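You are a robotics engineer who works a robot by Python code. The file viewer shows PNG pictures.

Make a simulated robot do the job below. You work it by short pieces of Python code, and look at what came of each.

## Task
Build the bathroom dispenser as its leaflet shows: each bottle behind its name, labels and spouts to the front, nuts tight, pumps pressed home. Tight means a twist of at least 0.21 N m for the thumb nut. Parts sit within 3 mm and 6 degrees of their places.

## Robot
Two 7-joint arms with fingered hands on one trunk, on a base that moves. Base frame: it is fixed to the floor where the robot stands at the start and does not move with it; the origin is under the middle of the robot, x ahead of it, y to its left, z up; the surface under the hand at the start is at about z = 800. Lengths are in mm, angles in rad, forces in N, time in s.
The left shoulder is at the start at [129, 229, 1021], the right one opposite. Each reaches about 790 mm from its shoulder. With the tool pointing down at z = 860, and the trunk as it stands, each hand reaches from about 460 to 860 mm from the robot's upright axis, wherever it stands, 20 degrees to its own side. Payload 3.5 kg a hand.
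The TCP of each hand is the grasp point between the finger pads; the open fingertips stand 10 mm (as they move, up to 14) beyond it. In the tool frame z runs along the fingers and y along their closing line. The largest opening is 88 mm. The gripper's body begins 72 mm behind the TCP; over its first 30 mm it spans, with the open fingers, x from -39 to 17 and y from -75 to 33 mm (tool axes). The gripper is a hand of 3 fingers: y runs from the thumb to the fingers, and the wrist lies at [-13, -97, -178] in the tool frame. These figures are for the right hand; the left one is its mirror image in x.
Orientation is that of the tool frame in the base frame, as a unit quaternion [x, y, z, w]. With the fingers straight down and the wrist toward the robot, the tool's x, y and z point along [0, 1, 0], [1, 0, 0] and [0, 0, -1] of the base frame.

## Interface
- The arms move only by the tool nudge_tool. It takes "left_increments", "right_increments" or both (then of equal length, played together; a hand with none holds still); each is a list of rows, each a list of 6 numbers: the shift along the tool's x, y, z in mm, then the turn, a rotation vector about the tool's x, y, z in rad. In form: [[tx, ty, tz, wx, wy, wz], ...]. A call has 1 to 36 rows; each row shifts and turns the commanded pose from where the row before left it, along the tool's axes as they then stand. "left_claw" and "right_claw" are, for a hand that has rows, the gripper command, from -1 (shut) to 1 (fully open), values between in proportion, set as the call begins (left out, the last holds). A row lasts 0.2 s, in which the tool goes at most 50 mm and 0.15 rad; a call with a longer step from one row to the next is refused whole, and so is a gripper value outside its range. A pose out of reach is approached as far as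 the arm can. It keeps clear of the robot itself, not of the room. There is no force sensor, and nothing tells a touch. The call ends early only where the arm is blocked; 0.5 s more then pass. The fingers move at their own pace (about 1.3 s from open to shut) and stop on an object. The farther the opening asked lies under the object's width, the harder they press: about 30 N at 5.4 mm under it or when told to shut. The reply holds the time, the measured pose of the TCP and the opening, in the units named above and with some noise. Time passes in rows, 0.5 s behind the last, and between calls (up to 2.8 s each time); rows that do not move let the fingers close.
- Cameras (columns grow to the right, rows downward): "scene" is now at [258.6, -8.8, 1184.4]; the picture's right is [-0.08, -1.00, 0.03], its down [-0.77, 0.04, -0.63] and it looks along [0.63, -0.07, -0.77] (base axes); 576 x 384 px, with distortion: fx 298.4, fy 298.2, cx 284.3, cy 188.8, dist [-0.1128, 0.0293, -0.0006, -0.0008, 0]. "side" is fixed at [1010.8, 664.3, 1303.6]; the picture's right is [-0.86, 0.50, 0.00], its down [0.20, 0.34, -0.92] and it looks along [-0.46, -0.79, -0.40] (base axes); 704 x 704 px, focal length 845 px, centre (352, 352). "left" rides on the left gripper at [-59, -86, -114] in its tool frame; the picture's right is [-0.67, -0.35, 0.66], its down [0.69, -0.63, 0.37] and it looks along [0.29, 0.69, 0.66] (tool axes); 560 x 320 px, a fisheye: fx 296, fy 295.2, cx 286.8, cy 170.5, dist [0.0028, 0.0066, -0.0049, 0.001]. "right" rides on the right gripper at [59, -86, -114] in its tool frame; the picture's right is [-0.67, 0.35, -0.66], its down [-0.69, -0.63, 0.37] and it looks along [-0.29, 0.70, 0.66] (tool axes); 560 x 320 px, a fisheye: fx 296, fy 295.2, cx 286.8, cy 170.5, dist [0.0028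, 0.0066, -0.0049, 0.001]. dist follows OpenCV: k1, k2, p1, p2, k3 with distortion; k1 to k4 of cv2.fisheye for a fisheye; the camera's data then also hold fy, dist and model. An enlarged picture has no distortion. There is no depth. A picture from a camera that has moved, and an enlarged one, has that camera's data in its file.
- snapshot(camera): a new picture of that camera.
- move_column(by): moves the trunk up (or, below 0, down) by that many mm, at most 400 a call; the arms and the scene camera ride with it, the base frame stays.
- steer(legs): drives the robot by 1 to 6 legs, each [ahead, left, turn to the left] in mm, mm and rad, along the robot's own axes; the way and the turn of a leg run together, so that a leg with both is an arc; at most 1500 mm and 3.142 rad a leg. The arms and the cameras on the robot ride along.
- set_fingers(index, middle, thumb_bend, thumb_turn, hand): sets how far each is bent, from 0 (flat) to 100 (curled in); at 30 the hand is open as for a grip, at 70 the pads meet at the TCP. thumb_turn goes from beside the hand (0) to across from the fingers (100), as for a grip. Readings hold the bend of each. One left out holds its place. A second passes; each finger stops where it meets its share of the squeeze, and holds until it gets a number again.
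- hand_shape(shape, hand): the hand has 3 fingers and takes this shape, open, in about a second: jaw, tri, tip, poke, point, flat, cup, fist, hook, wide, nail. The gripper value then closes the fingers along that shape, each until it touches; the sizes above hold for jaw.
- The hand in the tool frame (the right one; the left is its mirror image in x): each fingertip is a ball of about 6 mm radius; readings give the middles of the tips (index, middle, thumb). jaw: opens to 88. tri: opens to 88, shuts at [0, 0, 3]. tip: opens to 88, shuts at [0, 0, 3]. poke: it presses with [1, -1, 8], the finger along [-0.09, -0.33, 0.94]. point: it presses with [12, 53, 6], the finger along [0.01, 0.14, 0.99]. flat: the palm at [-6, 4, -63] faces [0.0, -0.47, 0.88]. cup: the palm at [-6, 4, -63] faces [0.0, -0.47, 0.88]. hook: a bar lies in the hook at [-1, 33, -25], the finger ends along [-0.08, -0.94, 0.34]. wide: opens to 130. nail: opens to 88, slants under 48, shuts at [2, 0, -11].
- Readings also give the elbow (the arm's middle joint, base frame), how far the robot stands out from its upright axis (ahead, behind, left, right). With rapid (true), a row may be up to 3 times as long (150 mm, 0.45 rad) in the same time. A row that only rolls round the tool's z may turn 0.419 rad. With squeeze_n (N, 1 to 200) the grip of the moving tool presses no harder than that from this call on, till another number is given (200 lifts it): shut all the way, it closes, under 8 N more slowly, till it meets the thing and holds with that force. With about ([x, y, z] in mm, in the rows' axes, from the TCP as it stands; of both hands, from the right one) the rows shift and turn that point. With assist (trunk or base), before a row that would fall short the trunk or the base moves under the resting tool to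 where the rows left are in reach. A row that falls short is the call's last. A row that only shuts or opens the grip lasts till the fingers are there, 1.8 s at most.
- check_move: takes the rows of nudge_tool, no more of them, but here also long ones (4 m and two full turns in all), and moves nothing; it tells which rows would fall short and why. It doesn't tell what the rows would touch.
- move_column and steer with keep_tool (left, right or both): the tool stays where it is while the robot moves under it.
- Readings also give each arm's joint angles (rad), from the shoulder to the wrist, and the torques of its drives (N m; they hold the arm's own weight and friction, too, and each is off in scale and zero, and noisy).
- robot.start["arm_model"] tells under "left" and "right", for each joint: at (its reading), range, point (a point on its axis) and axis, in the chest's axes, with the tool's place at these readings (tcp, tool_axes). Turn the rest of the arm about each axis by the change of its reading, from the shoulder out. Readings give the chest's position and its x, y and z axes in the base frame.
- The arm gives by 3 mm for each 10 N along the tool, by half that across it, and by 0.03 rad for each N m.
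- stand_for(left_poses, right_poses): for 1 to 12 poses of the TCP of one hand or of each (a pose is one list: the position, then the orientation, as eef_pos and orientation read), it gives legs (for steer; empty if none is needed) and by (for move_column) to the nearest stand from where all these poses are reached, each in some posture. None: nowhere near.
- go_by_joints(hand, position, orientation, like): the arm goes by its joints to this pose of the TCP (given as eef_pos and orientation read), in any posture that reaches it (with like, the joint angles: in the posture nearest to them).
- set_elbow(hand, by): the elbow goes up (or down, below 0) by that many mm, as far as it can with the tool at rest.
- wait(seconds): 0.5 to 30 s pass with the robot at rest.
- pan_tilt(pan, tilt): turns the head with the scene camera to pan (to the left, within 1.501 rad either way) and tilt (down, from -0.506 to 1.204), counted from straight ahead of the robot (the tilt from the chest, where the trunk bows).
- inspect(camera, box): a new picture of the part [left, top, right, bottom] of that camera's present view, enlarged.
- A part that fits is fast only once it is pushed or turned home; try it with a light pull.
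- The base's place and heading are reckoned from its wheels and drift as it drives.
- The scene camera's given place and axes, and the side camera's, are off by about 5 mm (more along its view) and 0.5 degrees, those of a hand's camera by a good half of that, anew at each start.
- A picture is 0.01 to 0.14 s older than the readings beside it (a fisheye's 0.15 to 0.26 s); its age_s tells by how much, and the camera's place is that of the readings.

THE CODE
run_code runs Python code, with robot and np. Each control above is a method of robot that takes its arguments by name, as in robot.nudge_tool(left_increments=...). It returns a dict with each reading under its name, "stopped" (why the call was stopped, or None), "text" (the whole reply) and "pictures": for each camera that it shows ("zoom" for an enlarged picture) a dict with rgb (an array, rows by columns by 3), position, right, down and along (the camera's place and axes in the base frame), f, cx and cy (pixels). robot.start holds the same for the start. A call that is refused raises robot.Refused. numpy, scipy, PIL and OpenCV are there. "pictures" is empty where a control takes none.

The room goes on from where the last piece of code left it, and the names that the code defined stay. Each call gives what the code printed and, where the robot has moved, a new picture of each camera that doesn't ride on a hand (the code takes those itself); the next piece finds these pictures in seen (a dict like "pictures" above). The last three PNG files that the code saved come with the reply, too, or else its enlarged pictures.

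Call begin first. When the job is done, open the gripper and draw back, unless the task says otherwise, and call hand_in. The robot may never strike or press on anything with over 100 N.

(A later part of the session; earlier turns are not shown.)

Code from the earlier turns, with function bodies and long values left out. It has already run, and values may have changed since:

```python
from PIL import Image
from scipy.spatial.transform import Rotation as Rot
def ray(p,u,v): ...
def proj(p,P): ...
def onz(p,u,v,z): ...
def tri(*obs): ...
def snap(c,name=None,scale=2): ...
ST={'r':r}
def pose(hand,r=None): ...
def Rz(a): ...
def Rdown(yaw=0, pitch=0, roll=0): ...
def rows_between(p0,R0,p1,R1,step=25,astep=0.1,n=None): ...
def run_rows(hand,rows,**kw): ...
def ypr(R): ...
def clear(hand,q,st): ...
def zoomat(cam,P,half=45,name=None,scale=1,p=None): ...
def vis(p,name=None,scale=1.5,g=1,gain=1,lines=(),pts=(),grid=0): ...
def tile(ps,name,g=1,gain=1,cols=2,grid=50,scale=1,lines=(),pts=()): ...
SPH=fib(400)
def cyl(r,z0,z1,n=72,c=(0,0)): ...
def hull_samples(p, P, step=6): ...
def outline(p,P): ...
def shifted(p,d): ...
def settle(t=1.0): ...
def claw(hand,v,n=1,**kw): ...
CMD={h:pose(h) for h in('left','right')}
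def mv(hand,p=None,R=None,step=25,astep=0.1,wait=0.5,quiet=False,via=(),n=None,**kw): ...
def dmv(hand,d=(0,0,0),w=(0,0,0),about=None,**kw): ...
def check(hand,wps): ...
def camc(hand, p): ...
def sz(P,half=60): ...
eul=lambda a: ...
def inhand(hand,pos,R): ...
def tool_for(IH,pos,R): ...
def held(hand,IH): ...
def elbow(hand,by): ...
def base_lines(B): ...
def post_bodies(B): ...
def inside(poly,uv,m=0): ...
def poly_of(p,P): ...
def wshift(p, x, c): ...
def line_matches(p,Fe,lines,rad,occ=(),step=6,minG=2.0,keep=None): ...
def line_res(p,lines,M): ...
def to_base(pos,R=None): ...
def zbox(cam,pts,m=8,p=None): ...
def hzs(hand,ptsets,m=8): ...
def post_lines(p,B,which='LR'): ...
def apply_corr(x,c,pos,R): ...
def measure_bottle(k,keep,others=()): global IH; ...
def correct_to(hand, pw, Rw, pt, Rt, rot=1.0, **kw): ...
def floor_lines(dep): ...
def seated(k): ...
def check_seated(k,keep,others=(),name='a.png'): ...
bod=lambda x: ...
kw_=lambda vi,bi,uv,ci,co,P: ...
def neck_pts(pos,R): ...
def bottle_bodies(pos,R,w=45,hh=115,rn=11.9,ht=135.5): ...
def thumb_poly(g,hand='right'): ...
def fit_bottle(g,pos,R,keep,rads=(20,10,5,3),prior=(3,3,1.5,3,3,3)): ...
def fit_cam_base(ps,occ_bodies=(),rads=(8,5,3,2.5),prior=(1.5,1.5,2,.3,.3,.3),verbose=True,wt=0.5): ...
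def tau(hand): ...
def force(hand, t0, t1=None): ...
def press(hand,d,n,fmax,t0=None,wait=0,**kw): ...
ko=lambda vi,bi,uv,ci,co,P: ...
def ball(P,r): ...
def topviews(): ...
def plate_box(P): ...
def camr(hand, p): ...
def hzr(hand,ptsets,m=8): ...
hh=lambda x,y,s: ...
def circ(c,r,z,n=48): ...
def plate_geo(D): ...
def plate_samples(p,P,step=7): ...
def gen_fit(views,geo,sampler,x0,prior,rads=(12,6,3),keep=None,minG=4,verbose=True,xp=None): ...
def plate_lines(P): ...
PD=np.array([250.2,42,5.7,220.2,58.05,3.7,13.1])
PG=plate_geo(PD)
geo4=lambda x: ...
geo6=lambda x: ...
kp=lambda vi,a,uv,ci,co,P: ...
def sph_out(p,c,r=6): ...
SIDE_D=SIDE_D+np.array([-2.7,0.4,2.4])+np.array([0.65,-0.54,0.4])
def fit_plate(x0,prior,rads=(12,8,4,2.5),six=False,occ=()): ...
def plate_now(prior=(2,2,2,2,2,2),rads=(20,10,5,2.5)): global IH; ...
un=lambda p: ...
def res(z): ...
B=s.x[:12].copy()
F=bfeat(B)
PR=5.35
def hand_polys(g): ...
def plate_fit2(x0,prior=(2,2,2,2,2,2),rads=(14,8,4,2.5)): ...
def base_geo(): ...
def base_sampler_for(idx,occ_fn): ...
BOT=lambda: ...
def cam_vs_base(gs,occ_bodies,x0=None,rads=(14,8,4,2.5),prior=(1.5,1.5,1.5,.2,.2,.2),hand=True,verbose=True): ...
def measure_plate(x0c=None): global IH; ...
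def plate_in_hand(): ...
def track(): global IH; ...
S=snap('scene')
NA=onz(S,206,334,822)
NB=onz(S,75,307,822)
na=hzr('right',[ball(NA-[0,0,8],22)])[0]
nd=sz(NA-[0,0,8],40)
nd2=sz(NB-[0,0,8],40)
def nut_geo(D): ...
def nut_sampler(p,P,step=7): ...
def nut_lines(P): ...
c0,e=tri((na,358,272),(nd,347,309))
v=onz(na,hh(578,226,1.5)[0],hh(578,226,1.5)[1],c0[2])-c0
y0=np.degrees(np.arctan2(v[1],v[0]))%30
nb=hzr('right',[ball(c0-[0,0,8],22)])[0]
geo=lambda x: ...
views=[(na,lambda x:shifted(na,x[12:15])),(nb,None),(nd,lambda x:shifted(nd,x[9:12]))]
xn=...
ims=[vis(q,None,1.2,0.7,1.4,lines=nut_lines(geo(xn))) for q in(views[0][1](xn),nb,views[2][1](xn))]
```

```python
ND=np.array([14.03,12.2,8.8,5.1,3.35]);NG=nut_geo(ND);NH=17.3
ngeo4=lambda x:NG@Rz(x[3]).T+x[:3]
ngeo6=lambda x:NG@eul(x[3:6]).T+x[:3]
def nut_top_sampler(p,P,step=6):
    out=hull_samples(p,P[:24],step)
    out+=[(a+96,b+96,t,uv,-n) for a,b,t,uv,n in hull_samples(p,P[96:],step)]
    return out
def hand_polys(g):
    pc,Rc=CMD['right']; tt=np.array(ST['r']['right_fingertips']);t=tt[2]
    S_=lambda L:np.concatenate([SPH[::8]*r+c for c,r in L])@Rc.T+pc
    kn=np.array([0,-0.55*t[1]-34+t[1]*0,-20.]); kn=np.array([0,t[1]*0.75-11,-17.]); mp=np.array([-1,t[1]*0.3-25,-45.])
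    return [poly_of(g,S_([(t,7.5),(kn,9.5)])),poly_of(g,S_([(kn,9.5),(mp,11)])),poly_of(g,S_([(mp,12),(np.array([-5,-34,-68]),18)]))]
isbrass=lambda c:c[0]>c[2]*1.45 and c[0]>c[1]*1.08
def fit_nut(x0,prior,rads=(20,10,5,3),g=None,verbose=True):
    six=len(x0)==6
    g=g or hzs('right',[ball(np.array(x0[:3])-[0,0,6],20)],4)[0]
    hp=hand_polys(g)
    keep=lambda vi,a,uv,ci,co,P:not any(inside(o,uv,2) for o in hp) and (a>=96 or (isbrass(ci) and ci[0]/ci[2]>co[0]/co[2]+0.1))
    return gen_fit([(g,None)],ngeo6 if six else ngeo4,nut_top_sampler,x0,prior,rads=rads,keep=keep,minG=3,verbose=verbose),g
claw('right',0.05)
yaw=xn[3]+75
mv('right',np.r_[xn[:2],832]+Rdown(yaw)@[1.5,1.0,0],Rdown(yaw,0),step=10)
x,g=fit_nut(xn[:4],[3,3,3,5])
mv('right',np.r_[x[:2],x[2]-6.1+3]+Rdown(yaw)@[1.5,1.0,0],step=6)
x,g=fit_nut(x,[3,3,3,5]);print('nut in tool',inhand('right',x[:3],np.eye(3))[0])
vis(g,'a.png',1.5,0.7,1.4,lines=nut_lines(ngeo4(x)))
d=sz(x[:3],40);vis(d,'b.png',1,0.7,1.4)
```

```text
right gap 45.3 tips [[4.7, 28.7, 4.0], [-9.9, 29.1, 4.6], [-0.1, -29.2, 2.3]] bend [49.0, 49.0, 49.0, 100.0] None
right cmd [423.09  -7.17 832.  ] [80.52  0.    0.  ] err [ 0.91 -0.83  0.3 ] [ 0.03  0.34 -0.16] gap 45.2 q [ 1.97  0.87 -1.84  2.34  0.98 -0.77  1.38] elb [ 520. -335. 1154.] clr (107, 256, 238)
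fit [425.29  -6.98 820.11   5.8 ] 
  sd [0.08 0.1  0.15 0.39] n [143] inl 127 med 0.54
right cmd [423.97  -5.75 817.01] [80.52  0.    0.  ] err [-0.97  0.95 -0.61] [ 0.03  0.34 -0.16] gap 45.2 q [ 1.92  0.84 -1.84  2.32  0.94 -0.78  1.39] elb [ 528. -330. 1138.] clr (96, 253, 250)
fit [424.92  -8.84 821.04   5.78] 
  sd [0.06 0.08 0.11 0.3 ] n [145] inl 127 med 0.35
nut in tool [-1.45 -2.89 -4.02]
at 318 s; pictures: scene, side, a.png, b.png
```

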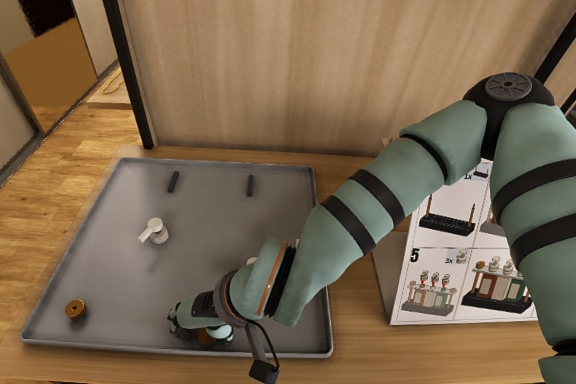

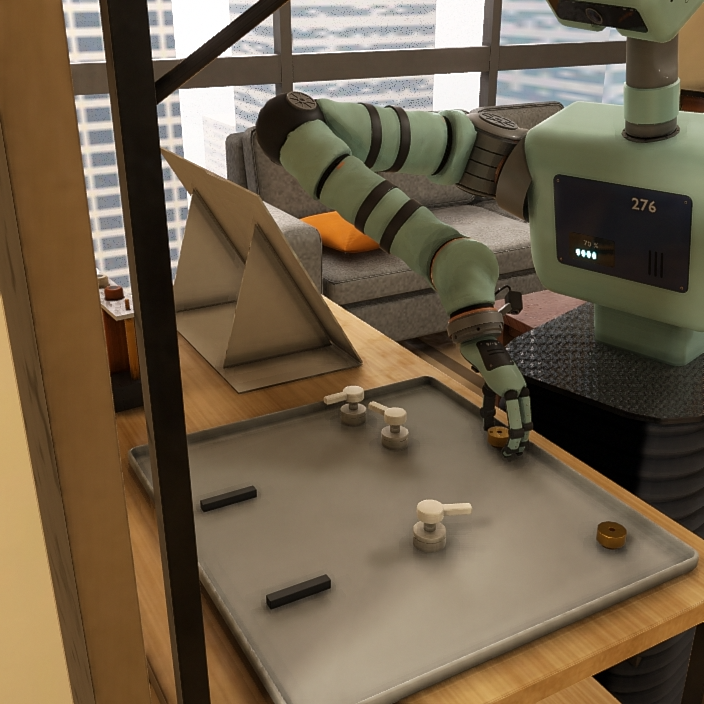

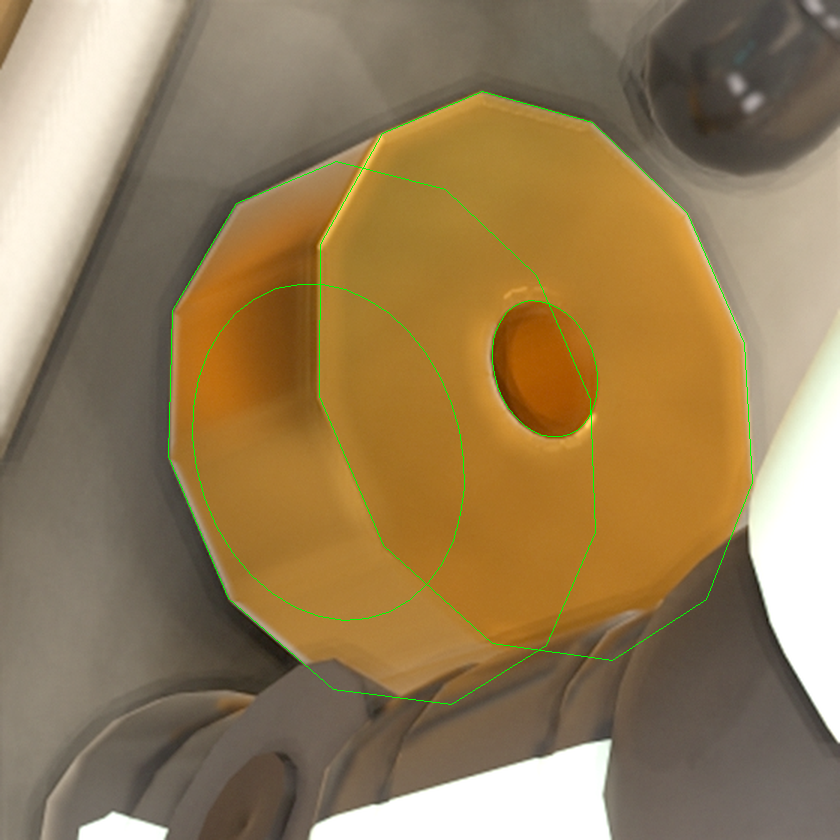

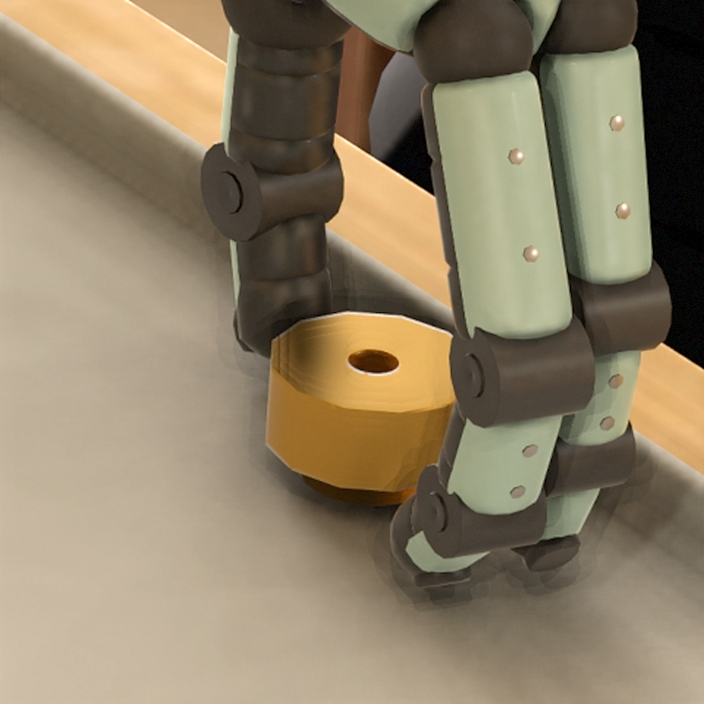

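```python
dmv('right',Rdown(yaw)@[0,-1.7,-0.7])
x,g=fit_nut(x,[3,3,3,5]);print('nut in tool',inhand('right',x[:3],np.eye(3))[0])
claw('right',-1,squeeze_n=20);settle(1)
print(ST['r']['right_finger_gap'],ST['r']['right_fingertips'])
IH=inhand('right',x[:3],Rz(x[3]))
def nut_now(prior=(2,2,2,5,3,3),verbose=True):
    global IH
    pos,R=held('right',IH)
    x,g=fit_nut(np.r_[pos,Rot.from_matrix(R).as_euler('ZYX',degrees=True)],prior,verbose=verbose)
    IH=inhand('right',x[:3],eul(x[3:6]))
    if verbose: print('   nut in tool',IH[0],'axis in tool',IH[1][:,2]*57.3)
    return x,g
x,g=nut_now()
dmv('right',(0,0,25),step=8)
x,g=nut_now()
vis(g,'a.png',1.5,0.7,1.4,lines=nut_lines(ngeo6(x)))
d=sz(x[:3],40);vis(d,'b.png',1,0.7,1.4)
```

```text
right cmd [423.69  -7.43 817.71] [80.52  0.    0.  ] err [ 0.71  1.03 -0.31] [ 0.03  0.34 -0.16] gap 45.2 q [ 1.93  0.85 -1.84  2.32  0.94 -0.78  1.39] elb [ 524. -333. 1138.] clr (97, 253, 249)
fit [424.83  -9.53 820.1    5.96] 
  sd [0.06 0.08 0.11 0.31] n [145] inl 128 med 0.35
nut in tool [-1.47 -1.89 -2.38]
right gap 16.9 tips [[4.5, 13.4, 3.6], [-9.7, 12.3, 3.2], [-0.2, -19.2, 2.2]] bend [63.0, 64.0, 59.0, 100.0] None
16.2 [[4.5, 13.4, 3.6], [-9.7, 12.3, 3.2], [-0.2, -19.2, 2.2]]
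fit [424.26  -9.92 820.81   5.56  -1.78  -0.15] 
  sd [0.08 0.1  0.14 0.35 0.18 0.2 ] n [120] inl 119 med 0.26
   nut in tool [-0.97 -2.37 -3.09] axis in tool [  1.75  -0.31 -57.27]
right cmd [423.69  -7.43 842.71] [80.52  0.    0.  ] err [ 1.21  2.13 -0.41] [ 0.14  0.33 -0.16] gap 15.5 q [ 2.02  0.87 -1.85  2.33  1.   -0.74  1.37] elb [ 519. -334. 1166.] clr (120, 261, 228)
fit [424.43  -9.46 845.24   6.01  -1.4   -0.09] 
  sd [0.07 0.08 0.12 0.4  0.22 0.23] n [128] inl 119 med 0.29
   nut in tool [-1.06 -1.88 -2.53] axis in tool [  1.38  -0.29 -57.28]
at 324 s; pictures: scene, side, a.png, b.png
```

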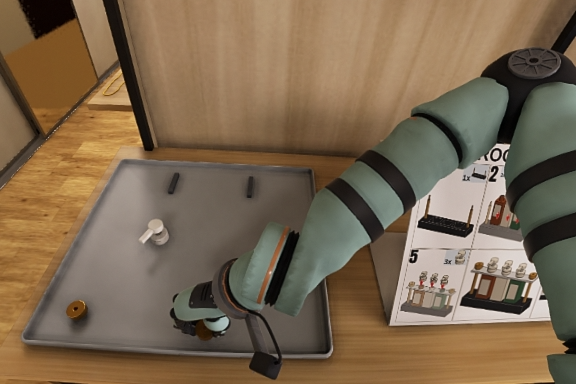

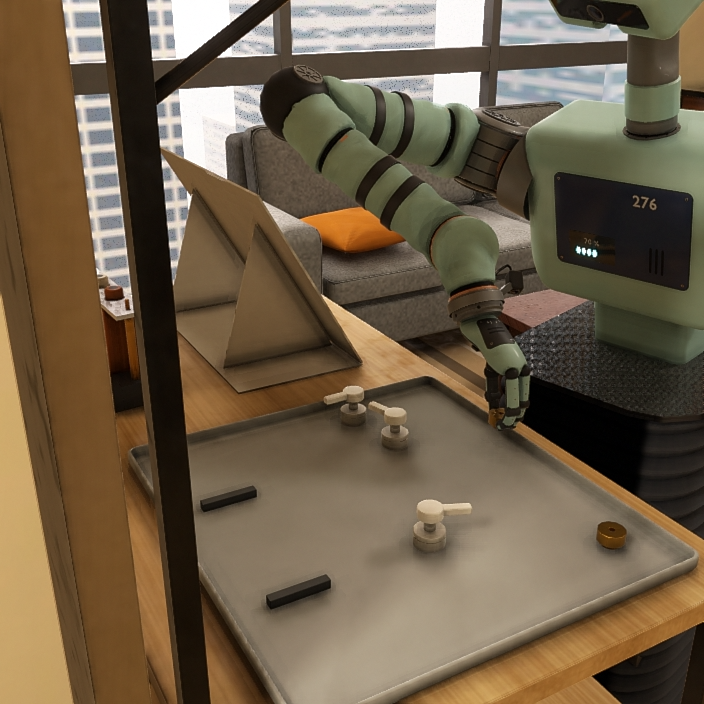

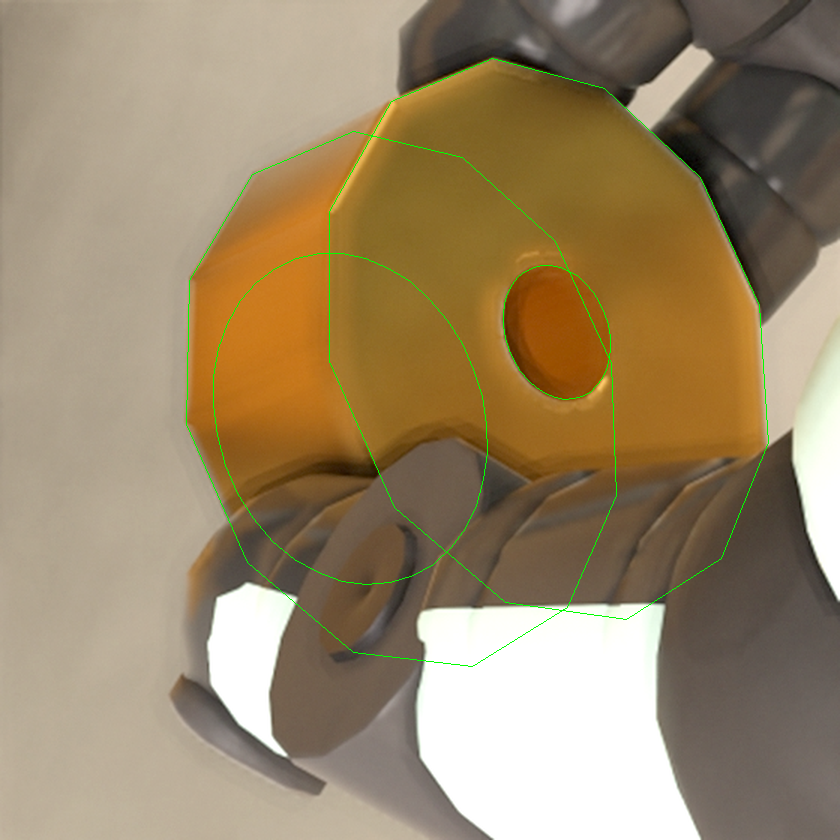

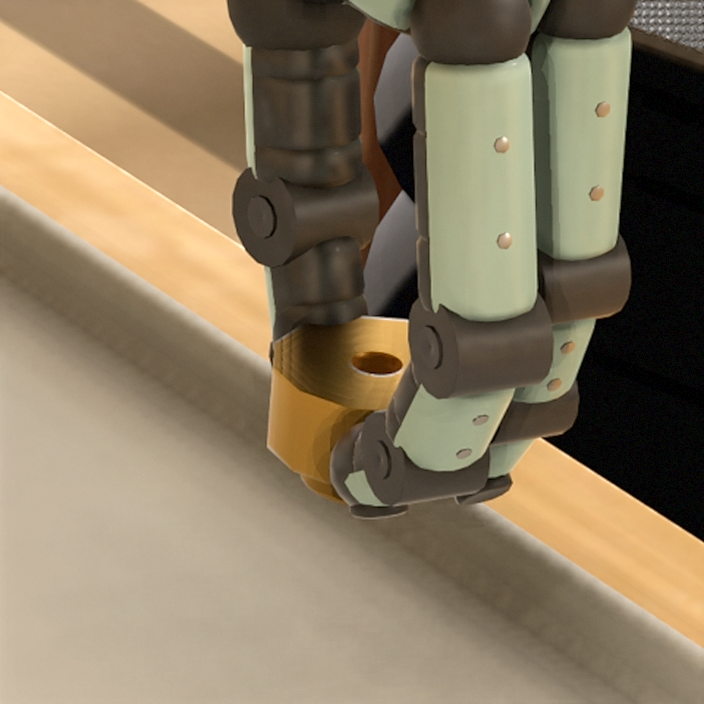

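```python
SL=F['studL'].copy();SR=F['studR'].copy();print(SL,SR)
mv('right',[470,-20,960],Rdown(70,0),step=20)
mv('right',[660,-150,1010],Rdown(40,0),step=20)
mv('right',[SL[0],SL[1]+30,1010],Rdown(30,0),step=20)
mv('right',[SL[0],SL[1],995],Rdown(30,0),step=20)
for a in (60,80,100,-60,-80,-100,-120):
    print(a,end=' ');check('right',[([SL[0],SL[1],950],Rdown(30,0)),(None,Rdown((a+30)/2,0)),(None,Rdown(a,0))])
```

```text
[ 758.95 -336.92  945.39] [ 772.02 -556.69  945.39]
right cmd [470. -20. 960.] [70.  0.  0.] err [1.5 1.9 0.9] [0.06 0.34 0.08] gap 15.7 q [ 2.39  1.06 -1.89  2.29  1.61 -0.68  1.08] elb [ 464. -375. 1261.] clr (204, 284, 202)
right cmd [ 660. -150. 1010.] [40.  0.  0.] err [ 3.  -0.9 -0.6] [-0.27  0.51  0.2 ] gap 15.6 q [ 2.4   1.36 -2.03  1.89  1.98 -0.89  0.77] elb [ 438. -460. 1243.] clr (125, 150, 172)
right cmd [ 758.95 -306.92 1010.  ] [30.  0.  0.] err [0.95 0.52 0.  ] [-0.28  0.43 -0.16] gap 15.6 q [ 2.23  1.52 -1.98  1.51  2.2  -0.98  0.35] elb [ 427. -500. 1206.] clr (141, 87, 164)
right cmd [ 758.95 -336.92  995.  ] [30.  0.  0.] err [ 1.85 -1.48 -1.7 ] [ 0.07  0.36 -0.16] gap 15.6 q [ 2.16  1.57 -1.97  1.49  2.23 -0.95  0.23] elb [ 418. -516. 1199.] clr (127, 77, 178)
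60 every row is in reach
80 every row is in reach
100 every row is in reach
-60 every row is in reach
-80 every row is in reach
-100 every row is in reach
-120 right hand would fall short: row 7 (row 7: joint 5, 7 at its end (1 is at the shoulder); short by 2.0 mm and 0.157 rad; another posture of the arm reaches the last pose; with assist the robot looks for a place from which the rows are in reach)
at 334 s; pictures: scene, side
```

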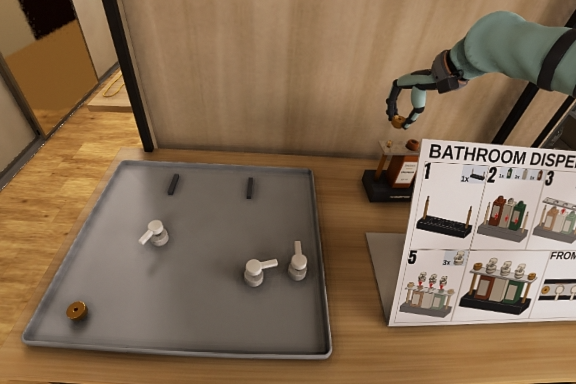

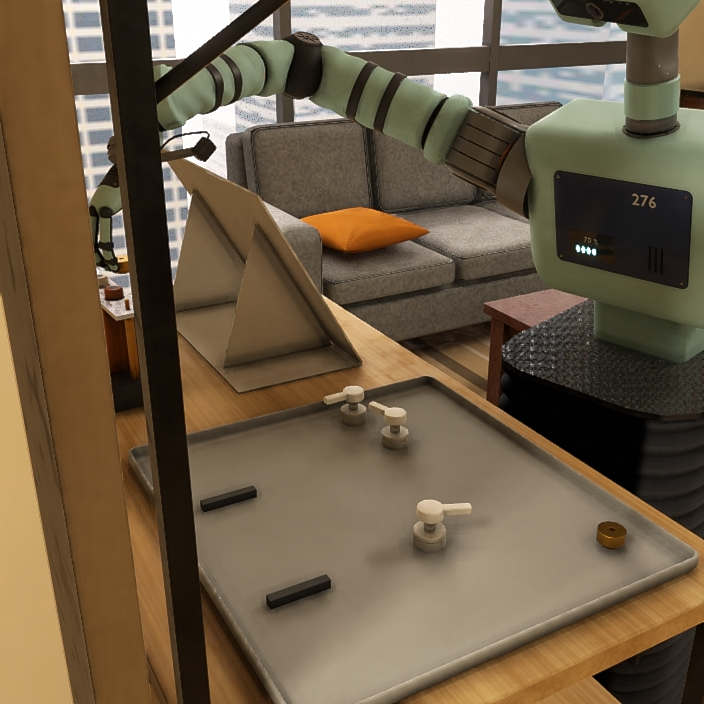

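```python
def turn_to(hand,yaw,centre_tool,cw,z=None,astep=0.12,off=None,**kw):
    # turn about the vertical through cw (xy), keeping the tool point centre_tool on it; z: final TCP height
    p0,R0=CMD[hand]; y0=ypr(R0)[0]; n=max(1,int(np.ceil(abs(np.radians(yaw-y0))/astep)))
    z=p0[2] if z is None else z; Rb=Rz(-y0)@R0; wps=[]
    for i in range(1,n+1):
        a=y0+(yaw-y0)*i/n; R=Rz(a)@Rb; p=np.r_[cw[:2],0]-R@np.r_[centre_tool[:2],0]; p[2]=p0[2]+(z-p0[2])*i/n
        if off: p=p+off(a)
        wps.append((p,R))
    rows=[];pp,Rp=p0,R0
    for p,R in wps: rows+=rows_between(pp,Rp,p,R,n=1);pp,Rp=p,R
    r=run_rows(hand,rows,**kw); CMD[hand]=wps[-1]
    if r['stopped']: print(r['text'][:300]); CMD[hand]=pose(hand)
    return r
def status(hand='right'):
    rr=ST['r'];p,R=pose(hand);pc,Rc=CMD[hand]
    print('cmd',pc,ypr(Rc)[0].round(1),'err',p-pc,np.degrees(Rot.from_matrix(R@Rc.T).as_rotvec()),'q',np.array(rr[hand+'_joint angles']),'elbz',rr[hand+'_elbow'][2],'clr',clear(hand,rr[hand+'_joint angles'],rr),'tau',tau(hand)[4:])
x,g=nut_now()
CT=IH[0].copy()
SW=[]
for i,a in enumerate((75,45,15,-15,-45,-75,-15,45,75)):
    turn_to('right',a,CT,SL,z=978);settle(0.5);status()
    gs=hzs('right',[ball(SL-[0,0,7],12),ball(SL-[0,10,12],40)],4)
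    SW.append((a,gs,hand_polys(gs[0]),hand_polys(gs[1]),held('right',IH)))
tile([s_[1][1] for s_ in SW[:6]],'a.png',0.8,1.2,cols=3,grid=0,pts=[SL])
```

```text
fit [ 759.77 -338.94  996.36  -46.75   -0.61   -0.95] 
  sd [0.14 0.03 0.17 0.43 0.19 0.3 ] n [134] inl 116 med 0.48
   nut in tool [-2.16 -0.3  -1.36] axis in tool [  0.81   0.78 -57.29]
cmd [ 756.95 -336.07  978.  ] 75.0 err [ 2.35  1.27 -0.2 ] [-0.05  0.47 -0.17] q [ 1.8   1.42 -1.55  1.08  2.85 -1.49 -0.67] elbz 1146.9 clr (99, 88, 202) tau [0.42 0.32 0.08]
cmd [ 757.64 -335.18  978.  ] 45.0 err [ 1.76  0.78 -0.1 ] [0.03 0.36 0.23] q [ 1.85  1.56 -1.61  1.4   2.4  -1.07 -0.12] elbz 1166.5 clr (107, 68, 197) tau [0.28 0.29 0.02]
cmd [ 758.68 -334.76  978.  ] 15.0 err [2.82 1.16 0.2 ] [-0.09  0.07  0.21] q [ 1.98  1.59 -1.74  1.61  1.88 -1.02  0.77] elbz 1177.0 clr (109, 71, 196) tau [-0.01  0.27  0.01]
cmd [ 759.8  -334.91  978.  ] -15.0 err [ 1.2   2.61 -1.5 ] [-0.01  0.57  0.05] q [ 2.07  1.49 -1.82  1.66  1.71 -1.34  1.58] elbz 1189.6 clr (111, 105, 193) tau [-0.26  0.02  0.02]
cmd [ 760.69 -335.61  978.  ] -45.0 err [ 1.41  1.91 -1.  ] [-0.18  0.42 -0.08] q [ 2.15  1.32 -1.94  1.54  1.86 -1.68  2.2 ] elbz 1205.8 clr (120, 157, 181) tau [-0.34 -0.18  0.04]
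cmd [ 761.11 -336.65  978.  ] -75.0 err [1.69 0.65 0.4 ] [-0.27  0.31  0.06] q [ 2.19  1.12 -2.08  1.29  2.21 -1.96  2.67] elbz 1214.9 clr (134, 206, 166) tau [-0.33 -0.32  0.04]
cmd [ 759.8  -334.91  978.  ] -15.0 err [ 1.3   0.81 -1.3 ] [ 0.11  0.23 -0.11] q [ 2.03  1.5  -1.77  1.66  1.69 -1.35  1.59] elbz 1190.6 clr (110, 104, 193) tau [-0.28 -0.01  0.08]
cmd [ 757.64 -335.18  978.  ] 45.0 err [ 1.16  1.88 -0.6 ] [ 0.07  0.47 -0.03] q [ 1.8   1.56 -1.54  1.4   2.38 -1.09 -0.09] elbz 1160.8 clr (104, 67, 200) tau [0.21 0.35 0.09]
cmd [ 756.95 -336.07  978.  ] 75.0 err [ 2.75  4.37 -0.7 ] [ 0.04  0.34 -0.06] q [ 1.69  1.4  -1.38  1.07  2.78 -1.52 -0.62] elbz 1136.4 clr (93, 87, 202) tau [0.44 0.26 0.04]
at 355 s; pictures: scene, side, a.png
```

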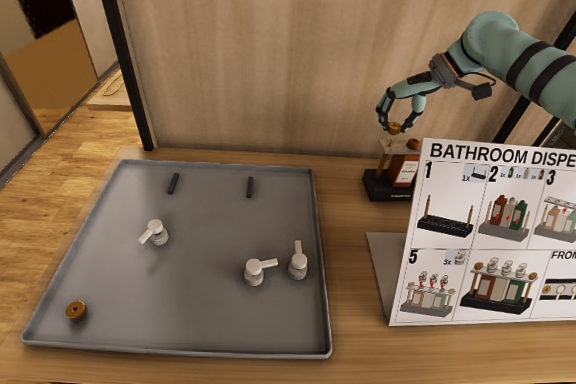

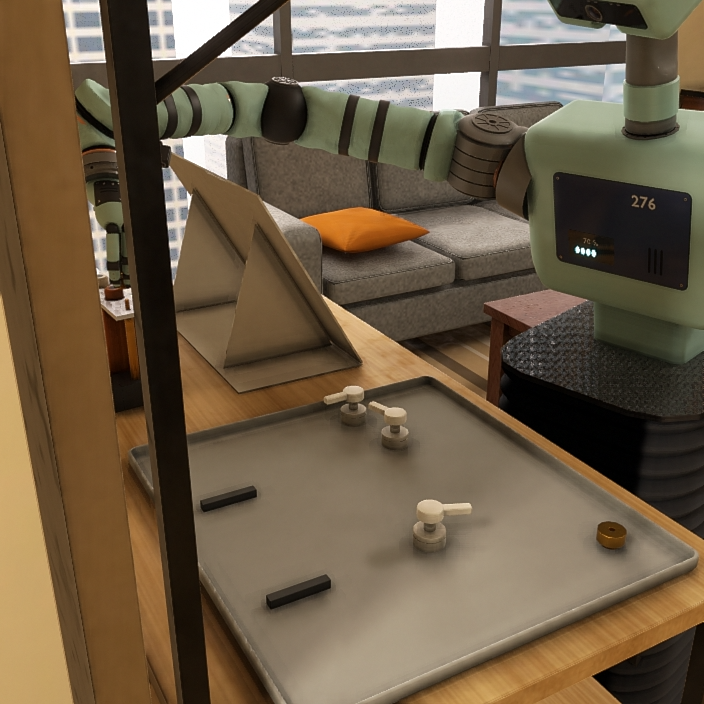

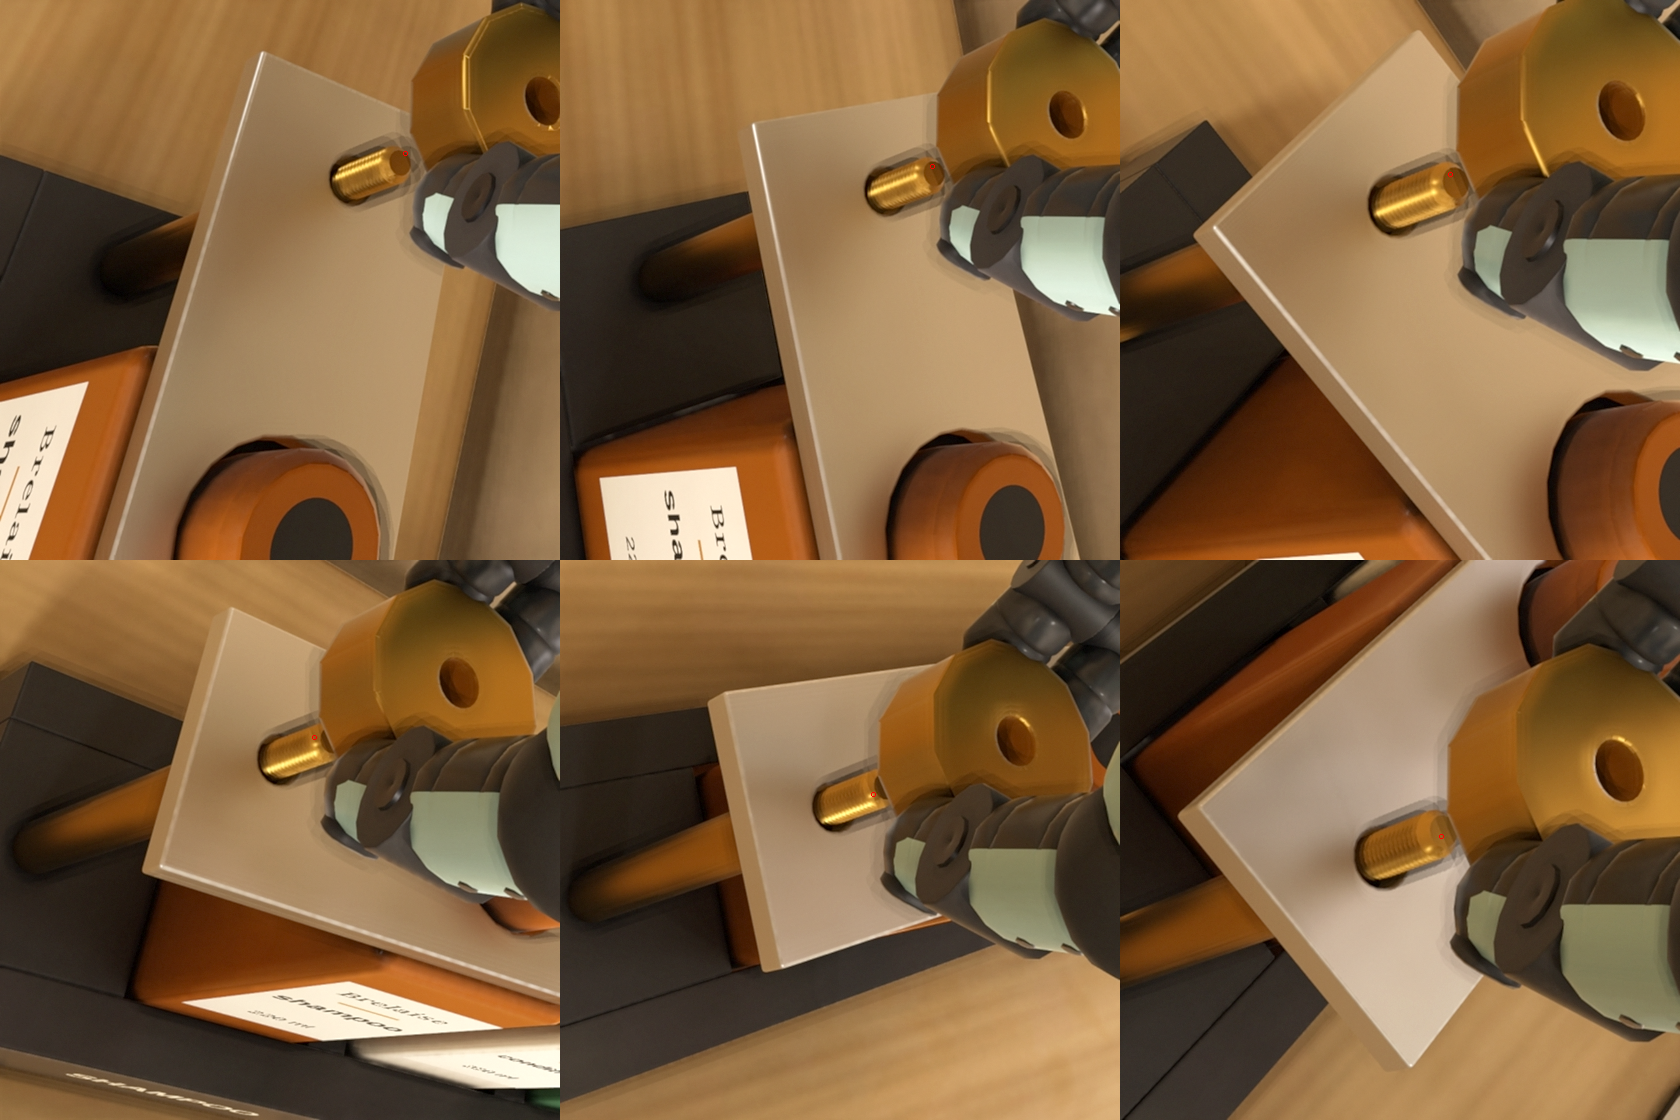

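```python
ZP=F['shL'][2]+PD[2]
def end_geo(sg,px=(0,0,0)):
    c=F['stud'+('L' if sg>0 else 'R')]
    P=PG[:8]@Rz(B[3]+px[2]).T+np.r_[B[0]+px[0],B[1]+px[1],ZP]
    stud=np.r_[cyl(2.95,ZP,c[2]-1.2,36,c[:2]),cyl(1.9,c[2]-.1,c[2],36,c[:2])]
    post=cyl(PR,B[2],F['shL'][2],36,c[:2])
    return np.r_[P,stud,post]
def end_sampler_for(occ):
    def sampler(p,P):
        H,W=p['rgb'].shape[:2];oc=occ[id(p['rgb'])]+[poly_of(p,b) for b in BOT()[1::2]]
        ok=lambda uv:0<uv[0]<W and 0<uv[1]<H and not any(inside(o,uv,4) for o in oc)
        pp=poly_of(p,P[:8]);sp=poly_of(p,P[8:152])
        out=[s_ for s_ in hull_samples(p,P[:8],9) if ok(s_[3]) and not inside(sp,s_[3],4)]
        out+=[(a+8,b+8,t,uv,n) for a,b,t,uv,n in hull_samples(p,P[8:152],5) if ok(uv) and P[a+8][2]*(1-t)+P[b+8][2]*t>ZP+5]
        out+=[(a+152,b+152,t,uv,n) for a,b,t,uv,n in hull_samples(p,P[152:],7) if ok(uv) and not inside(pp,uv,4) and P[a+152][2]*(1-t)+P[b+152][2]*t>B[2]+35]
        return out
    return sampler
def fit_end(gs,occs,sg,x0=(0,0,0),px=(0,0,0),rads=(20,12,6,3),verbose=True):
    occ={id(g['rgb']):o for g,o in zip(gs,occs)};P=end_geo(sg,px)
    return gen_fit([(g,lambda x,g=g:shifted(g,x)) for g in gs],lambda x:P,end_sampler_for(occ),x0,[2,2,2],rads=rads,minG=3,verbose=verbose)
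ims=[];res_=[]
for a,gs,h0,h1,(pn,Rn) in SW:
    nb_=NG[:96]@Rn.T+pn
    xs=fit_end([gs[1]],[h1+[poly_of(gs[1],nb_)]],1,(1.5,1,-0.5),verbose=False)
    xs2=fit_end(gs,[h0+[poly_of(gs[0],nb_)],h1+[poly_of(gs[1],nb_)]],1,xs,rads=(8,5,3),verbose=False)
    print(a,xs,xs2);res_.append(np.r_[a,xs2])
    q=shifted(gs[1],xs2);P=end_geo(1);ims.append(vis(q,None,1,0.8,1.2,lines=[outline(q,P[:8]),outline(q,P[8:152]),outline(q,P[152:])]))
o=Image.new('RGB',(1680,1120))
for k,i in enumerate(ims[:6]): o.paste(i,((k%3)*560,(k//3)*560))
o.save('a.png')
```

```text
75 [ 0.9   2.35 -1.33] [ 1.11  2.49 -1.49]
45 [ 0.96  1.42 -1.9 ] [ 0.98  1.49 -1.95]
15 [ 0.43  1.06 -0.29] [ 0.43  1.06 -0.29]
-15 [-0.21  2.37 -1.25] [-0.07  2.29 -1.51]
-45 [-0.44  0.8  -2.6 ] [-0.45  0.94 -2.42]
-75 [-0.43  0.12 -1.05] [-0.42  0.14 -1.03]
-15 [-1.26  0.55 -0.67] [-1.15  0.47 -0.83]
45 [ 0.84  1.54 -2.49] [ 0.83  1.56 -2.41]
75 [ 1.53  4.27 -1.94] [ 1.72  4.46 -2.22]
at 355 s; pictures: a.png
```

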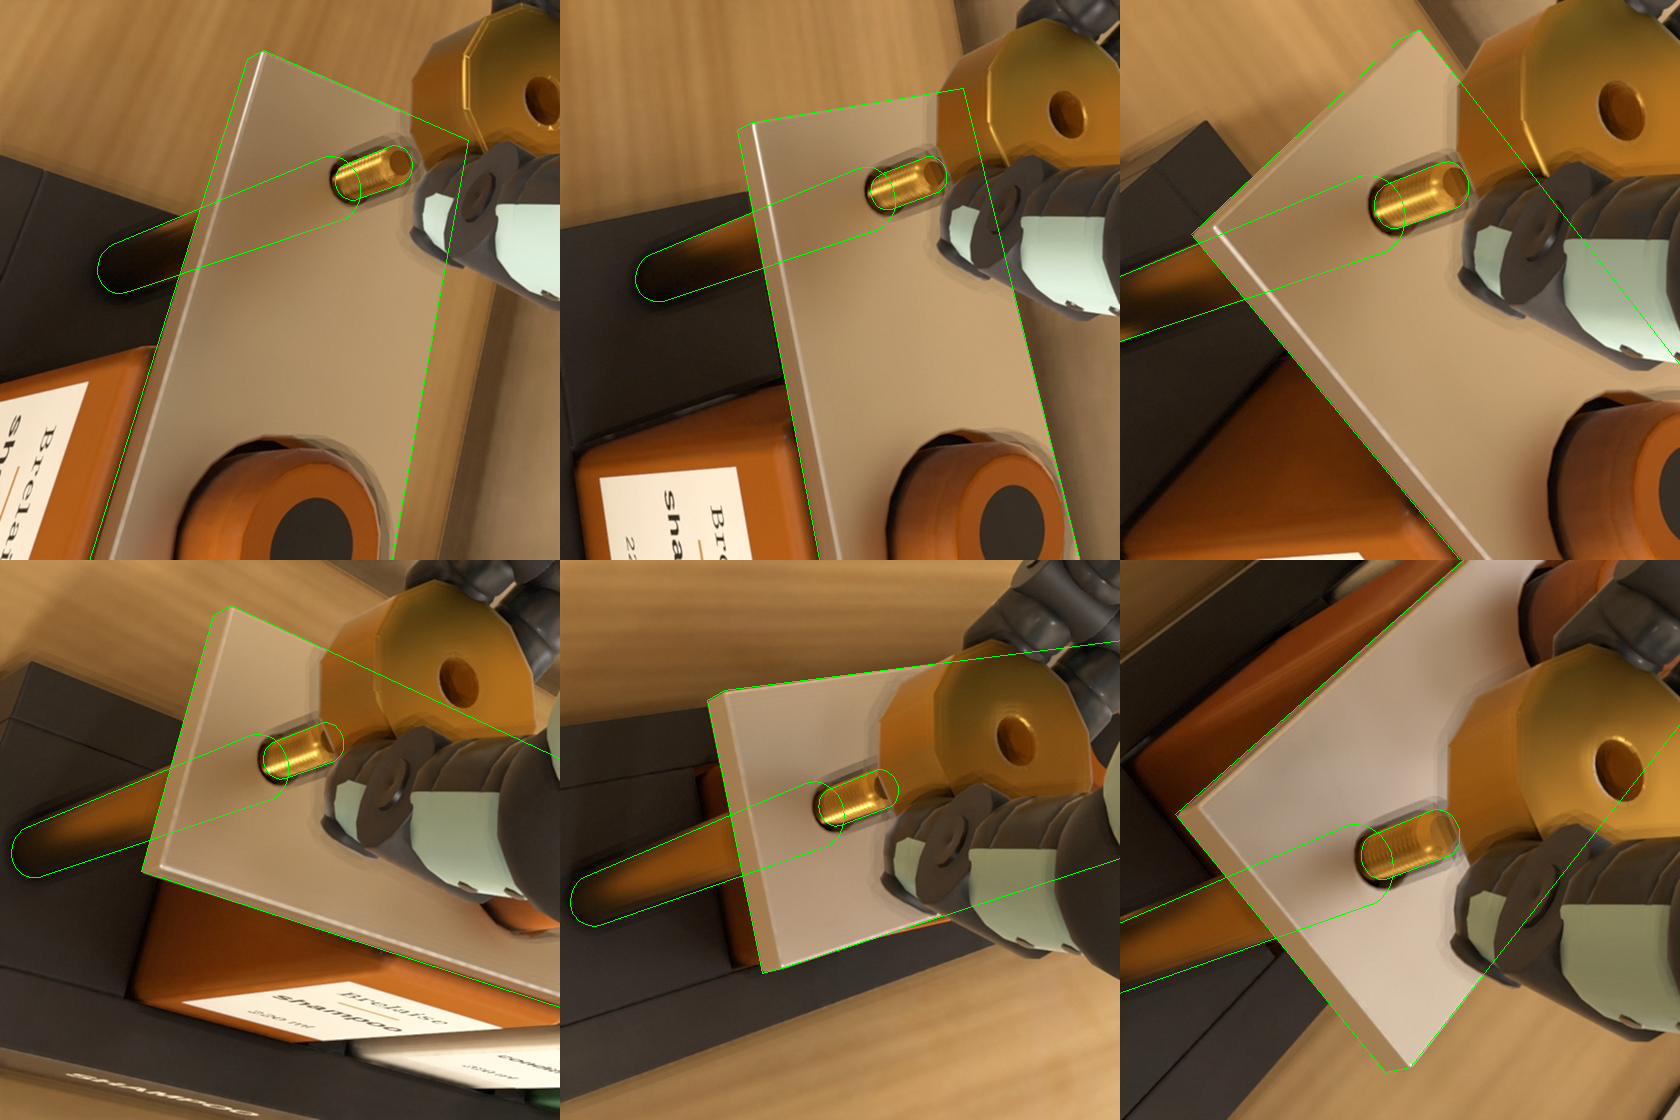

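```python
OFFL=np.array([0.5,1.3,-1.6])
turn_to('right',45,CT,SL-OFFL,z=970)
elbow('right',60)
def nut_vs_stud(sg,xs0,name='a.png'):
    c=F['stud'+('L' if sg>0 else 'R')]
    x,g=nut_now()
    pn,Rn=held('right',IH);nb_=NG[:96]@Rn.T+pn
    g2=hzs('right',[ball(c-[0,10*sg,12],40)],4)[0]
    xs=fit_end([g2],[hand_polys(g2)+[poly_of(g2,nb_)]],sg,xs0,rads=(14,8,5,3))
    bot=pn+Rn@[0,0,-NH]+xs
    print('nut bottom - stud top',bot-c,'tilt',np.degrees(Rn[:2,2]))
    q=shifted(g2,xs);P=end_geo(sg)
    vis(q,name,1.5,0.8,1.2,lines=[outline(q,P[:8]),outline(q,P[8:152]),outline(q,P[152:])]+nut_lines(NG@Rn.T+pn+xs))
    return bot-c,xs
e,xs=nut_vs_stud(1,OFFL)
dmv('right',(-e[0],-e[1],3-e[2]),step=3)
e,xs=nut_vs_stud(1,xs)
g1=zoomat('side',SL-SIDE_D+[0,0,5],30);g2=zoomat('scene',SL+[0,0,5],20)
vis(g1,'b.png',1.2,0.8,1.3,grid=50);vis(g2,'c.png',1.6,0.8,1.3,grid=50)
```

```text
elbow [ 427. -504. 1200.] q [ 2.21  1.51 -2.15  1.4   2.59 -0.9  -0.29] err [1.86 3.28 0.  ] clr (114, 63, 190) None
fit [ 758.32 -338.64  970.71  -30.49   -1.96   -0.27] 
  sd [0.13 0.04 0.17 0.5  0.23 0.3 ] n [122] inl 96 med 0.52
   nut in tool [-2.36 -0.69 -0.71] axis in tool [  1.97  -0.23 -57.27]
fit [ 0.66  2.73 -1.63] 
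  sd [0.15 0.06 0.23] n [93] inl 92 med 0.45
nut bottom - stud top [0.5  0.64 6.4 ] tilt [-1.55  1.23]
right cmd [ 756.63 -337.12  966.6 ] [45.  0.  0.] err [ 1.97  1.22 -0.5 ] [-0.08  0.41 -0.18] gap 14.9 q [ 2.2   1.51 -2.15  1.41  2.59 -0.89 -0.3 ] elb [ 429. -503. 1200.] clr (111, 61, 193)
fit [ 757.97 -339.2   967.07  -30.51   -1.99   -0.27] 
  sd [0.13 0.04 0.16 0.49 0.23 0.31] n [124] inl 96 med 0.44
   nut in tool [-2.41 -0.52 -0.47] axis in tool [  1.99  -0.24 -57.26]
fit [ 1.37  2.94 -1.74] 
  sd [0.15 0.06 0.23] n [88] inl 87 med 0.41
nut bottom - stud top [0.86 0.29 2.65] tilt [-1.58  1.24]
at 359 s; pictures: scene, side, a.png, b.png, c.png
```

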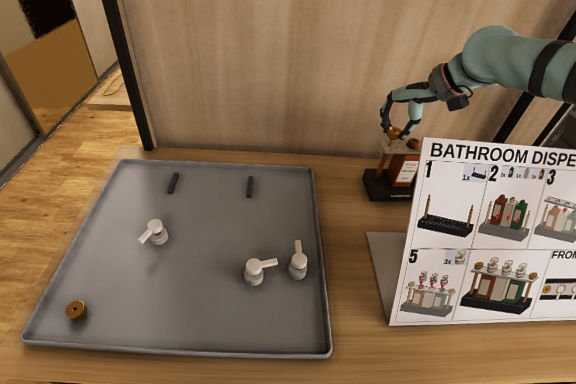

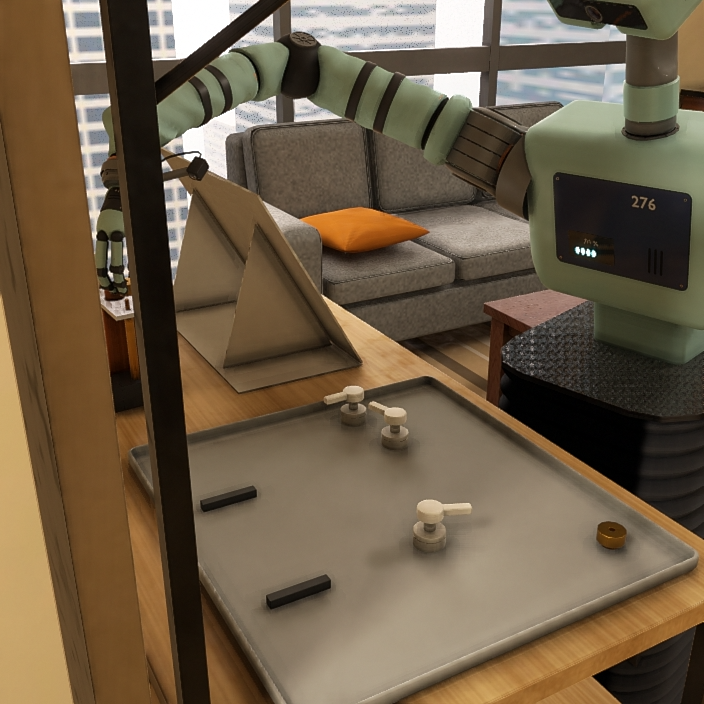

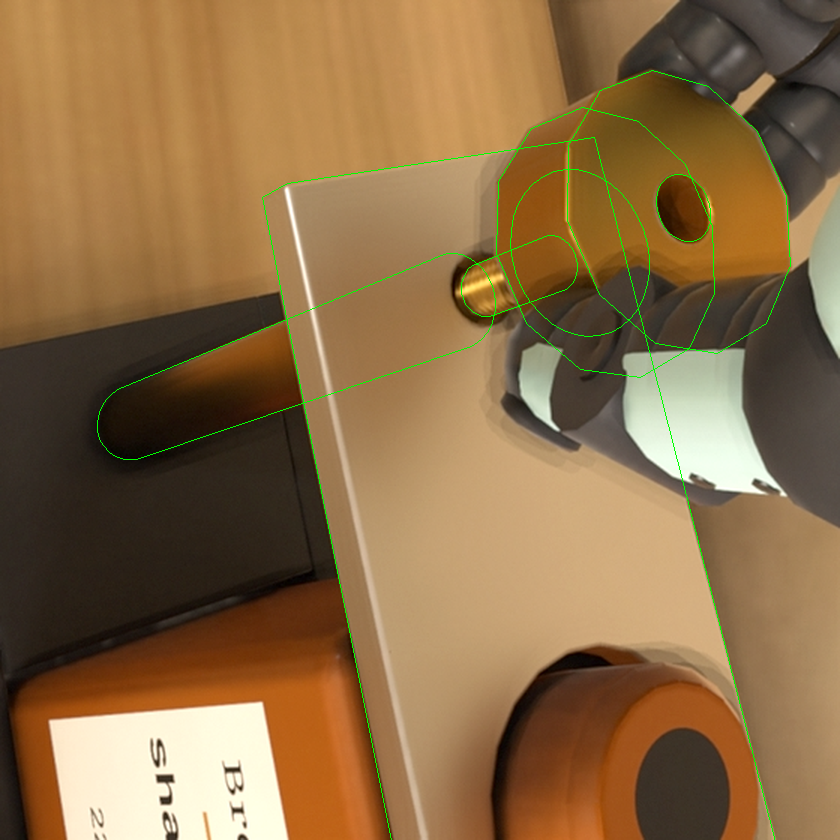

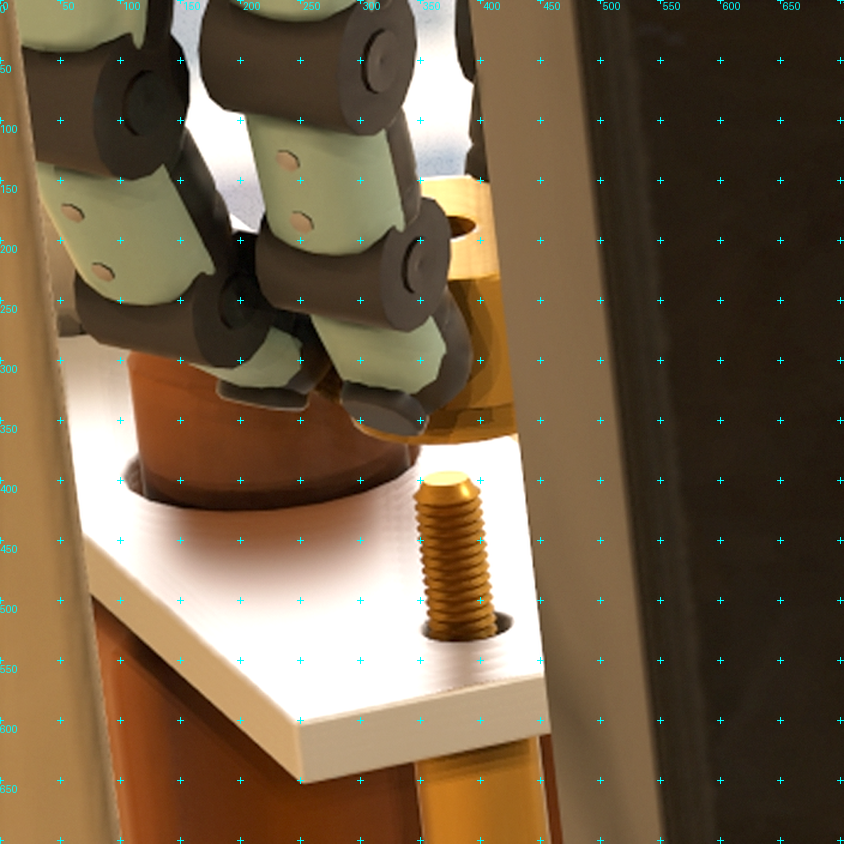

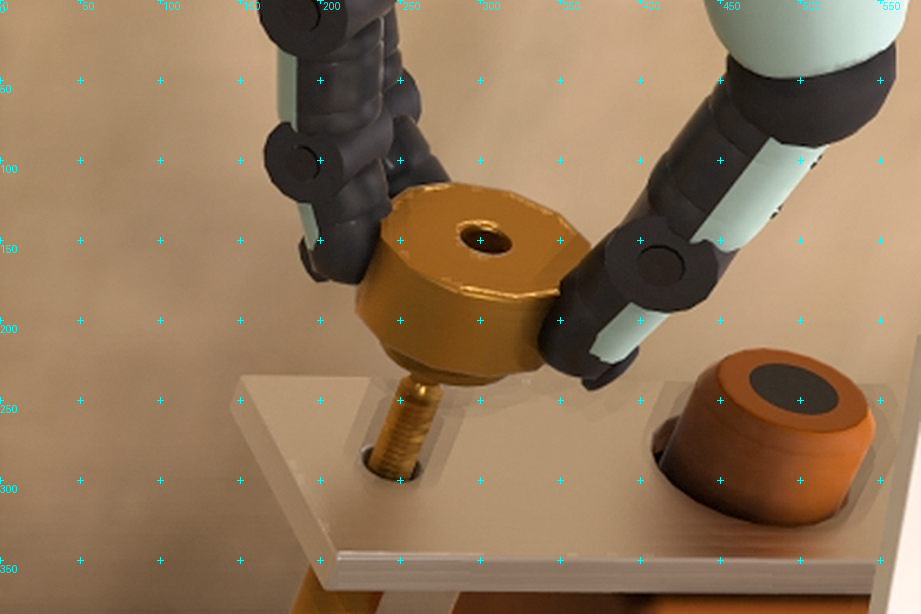

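```python
def ext_view(cam,c,sg,occ_bodies,x0,half):
    sh=SIDE_D if cam=='side' else np.zeros(3)
    g=shifted(zoomat(cam,c-sh+[0,0,3],half),sh)
    occ=[poly_of(g,b) for b in occ_bodies]
    if cam=='side':
        W=g['rgb'].shape[1]; u0=proj(g,c)[0]; k=g['f']/np.linalg.norm(c-g['position'])
        occ.append(np.array([[u0+3.5*k,0],[W,0],[W,W],[u0+9*k,W]],np.float32))
    o={id(g['rgb']):occ};P=end_geo(sg);a=np.array(ray(g,*proj(g,c))[1]);e1=np.cross(a,[0,0,1]);e1/=np.linalg.norm(e1);e2=np.cross(a,e1)
    fn=lambda x:shifted(g,x[0]*e1+x[1]*e2)
    x=gen_fit([(g,fn)],lambda x:P,end_sampler_for(o),x0,[5,5],rads=(30,16,8,4,3),minG=3)
    return fn(x),x
pn,Rn=held('right',IH);nb_=NG[:96]@Rn.T+pn+xs+[0,0,3]
qs,XS=ext_view('side',SL,1,[nb_],[0,0],30);qh,XH=ext_view('scene',SL,1,[nb_],[0,-5],20)
P=end_geo(1)
for q,n,sc in((qs,'b.png',1.2),(qh,'c.png',1.7)): vis(q,n,sc,0.8,1.3,lines=[outline(q,P[:8]),outline(q,P[8:152]),outline(q,P[152:])]+nut_lines(NG@Rn.T+pn+xs))
x,g=nut_now();vis(g,'a.png',1.5,lines=nut_lines(ngeo6(x)))
```

```text
fit [-0.75  0.8 ] 
  sd [0.04 0.02] n [79] inl 53 med 0.65
fit [ 0.67 -4.78] 
  sd [0.05 0.05] n [99] inl 90 med 0.71
fit [ 757.97 -339.2   967.07  -30.53   -2.02   -0.28] 
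  sd [0.13 0.04 0.16 0.49 0.24 0.31] n [123] inl 98 med 0.43
   nut in tool [-2.41 -0.52 -0.47] axis in tool [  2.02  -0.23 -57.26]
at 359 s; pictures: b.png, c.png, a.png
```

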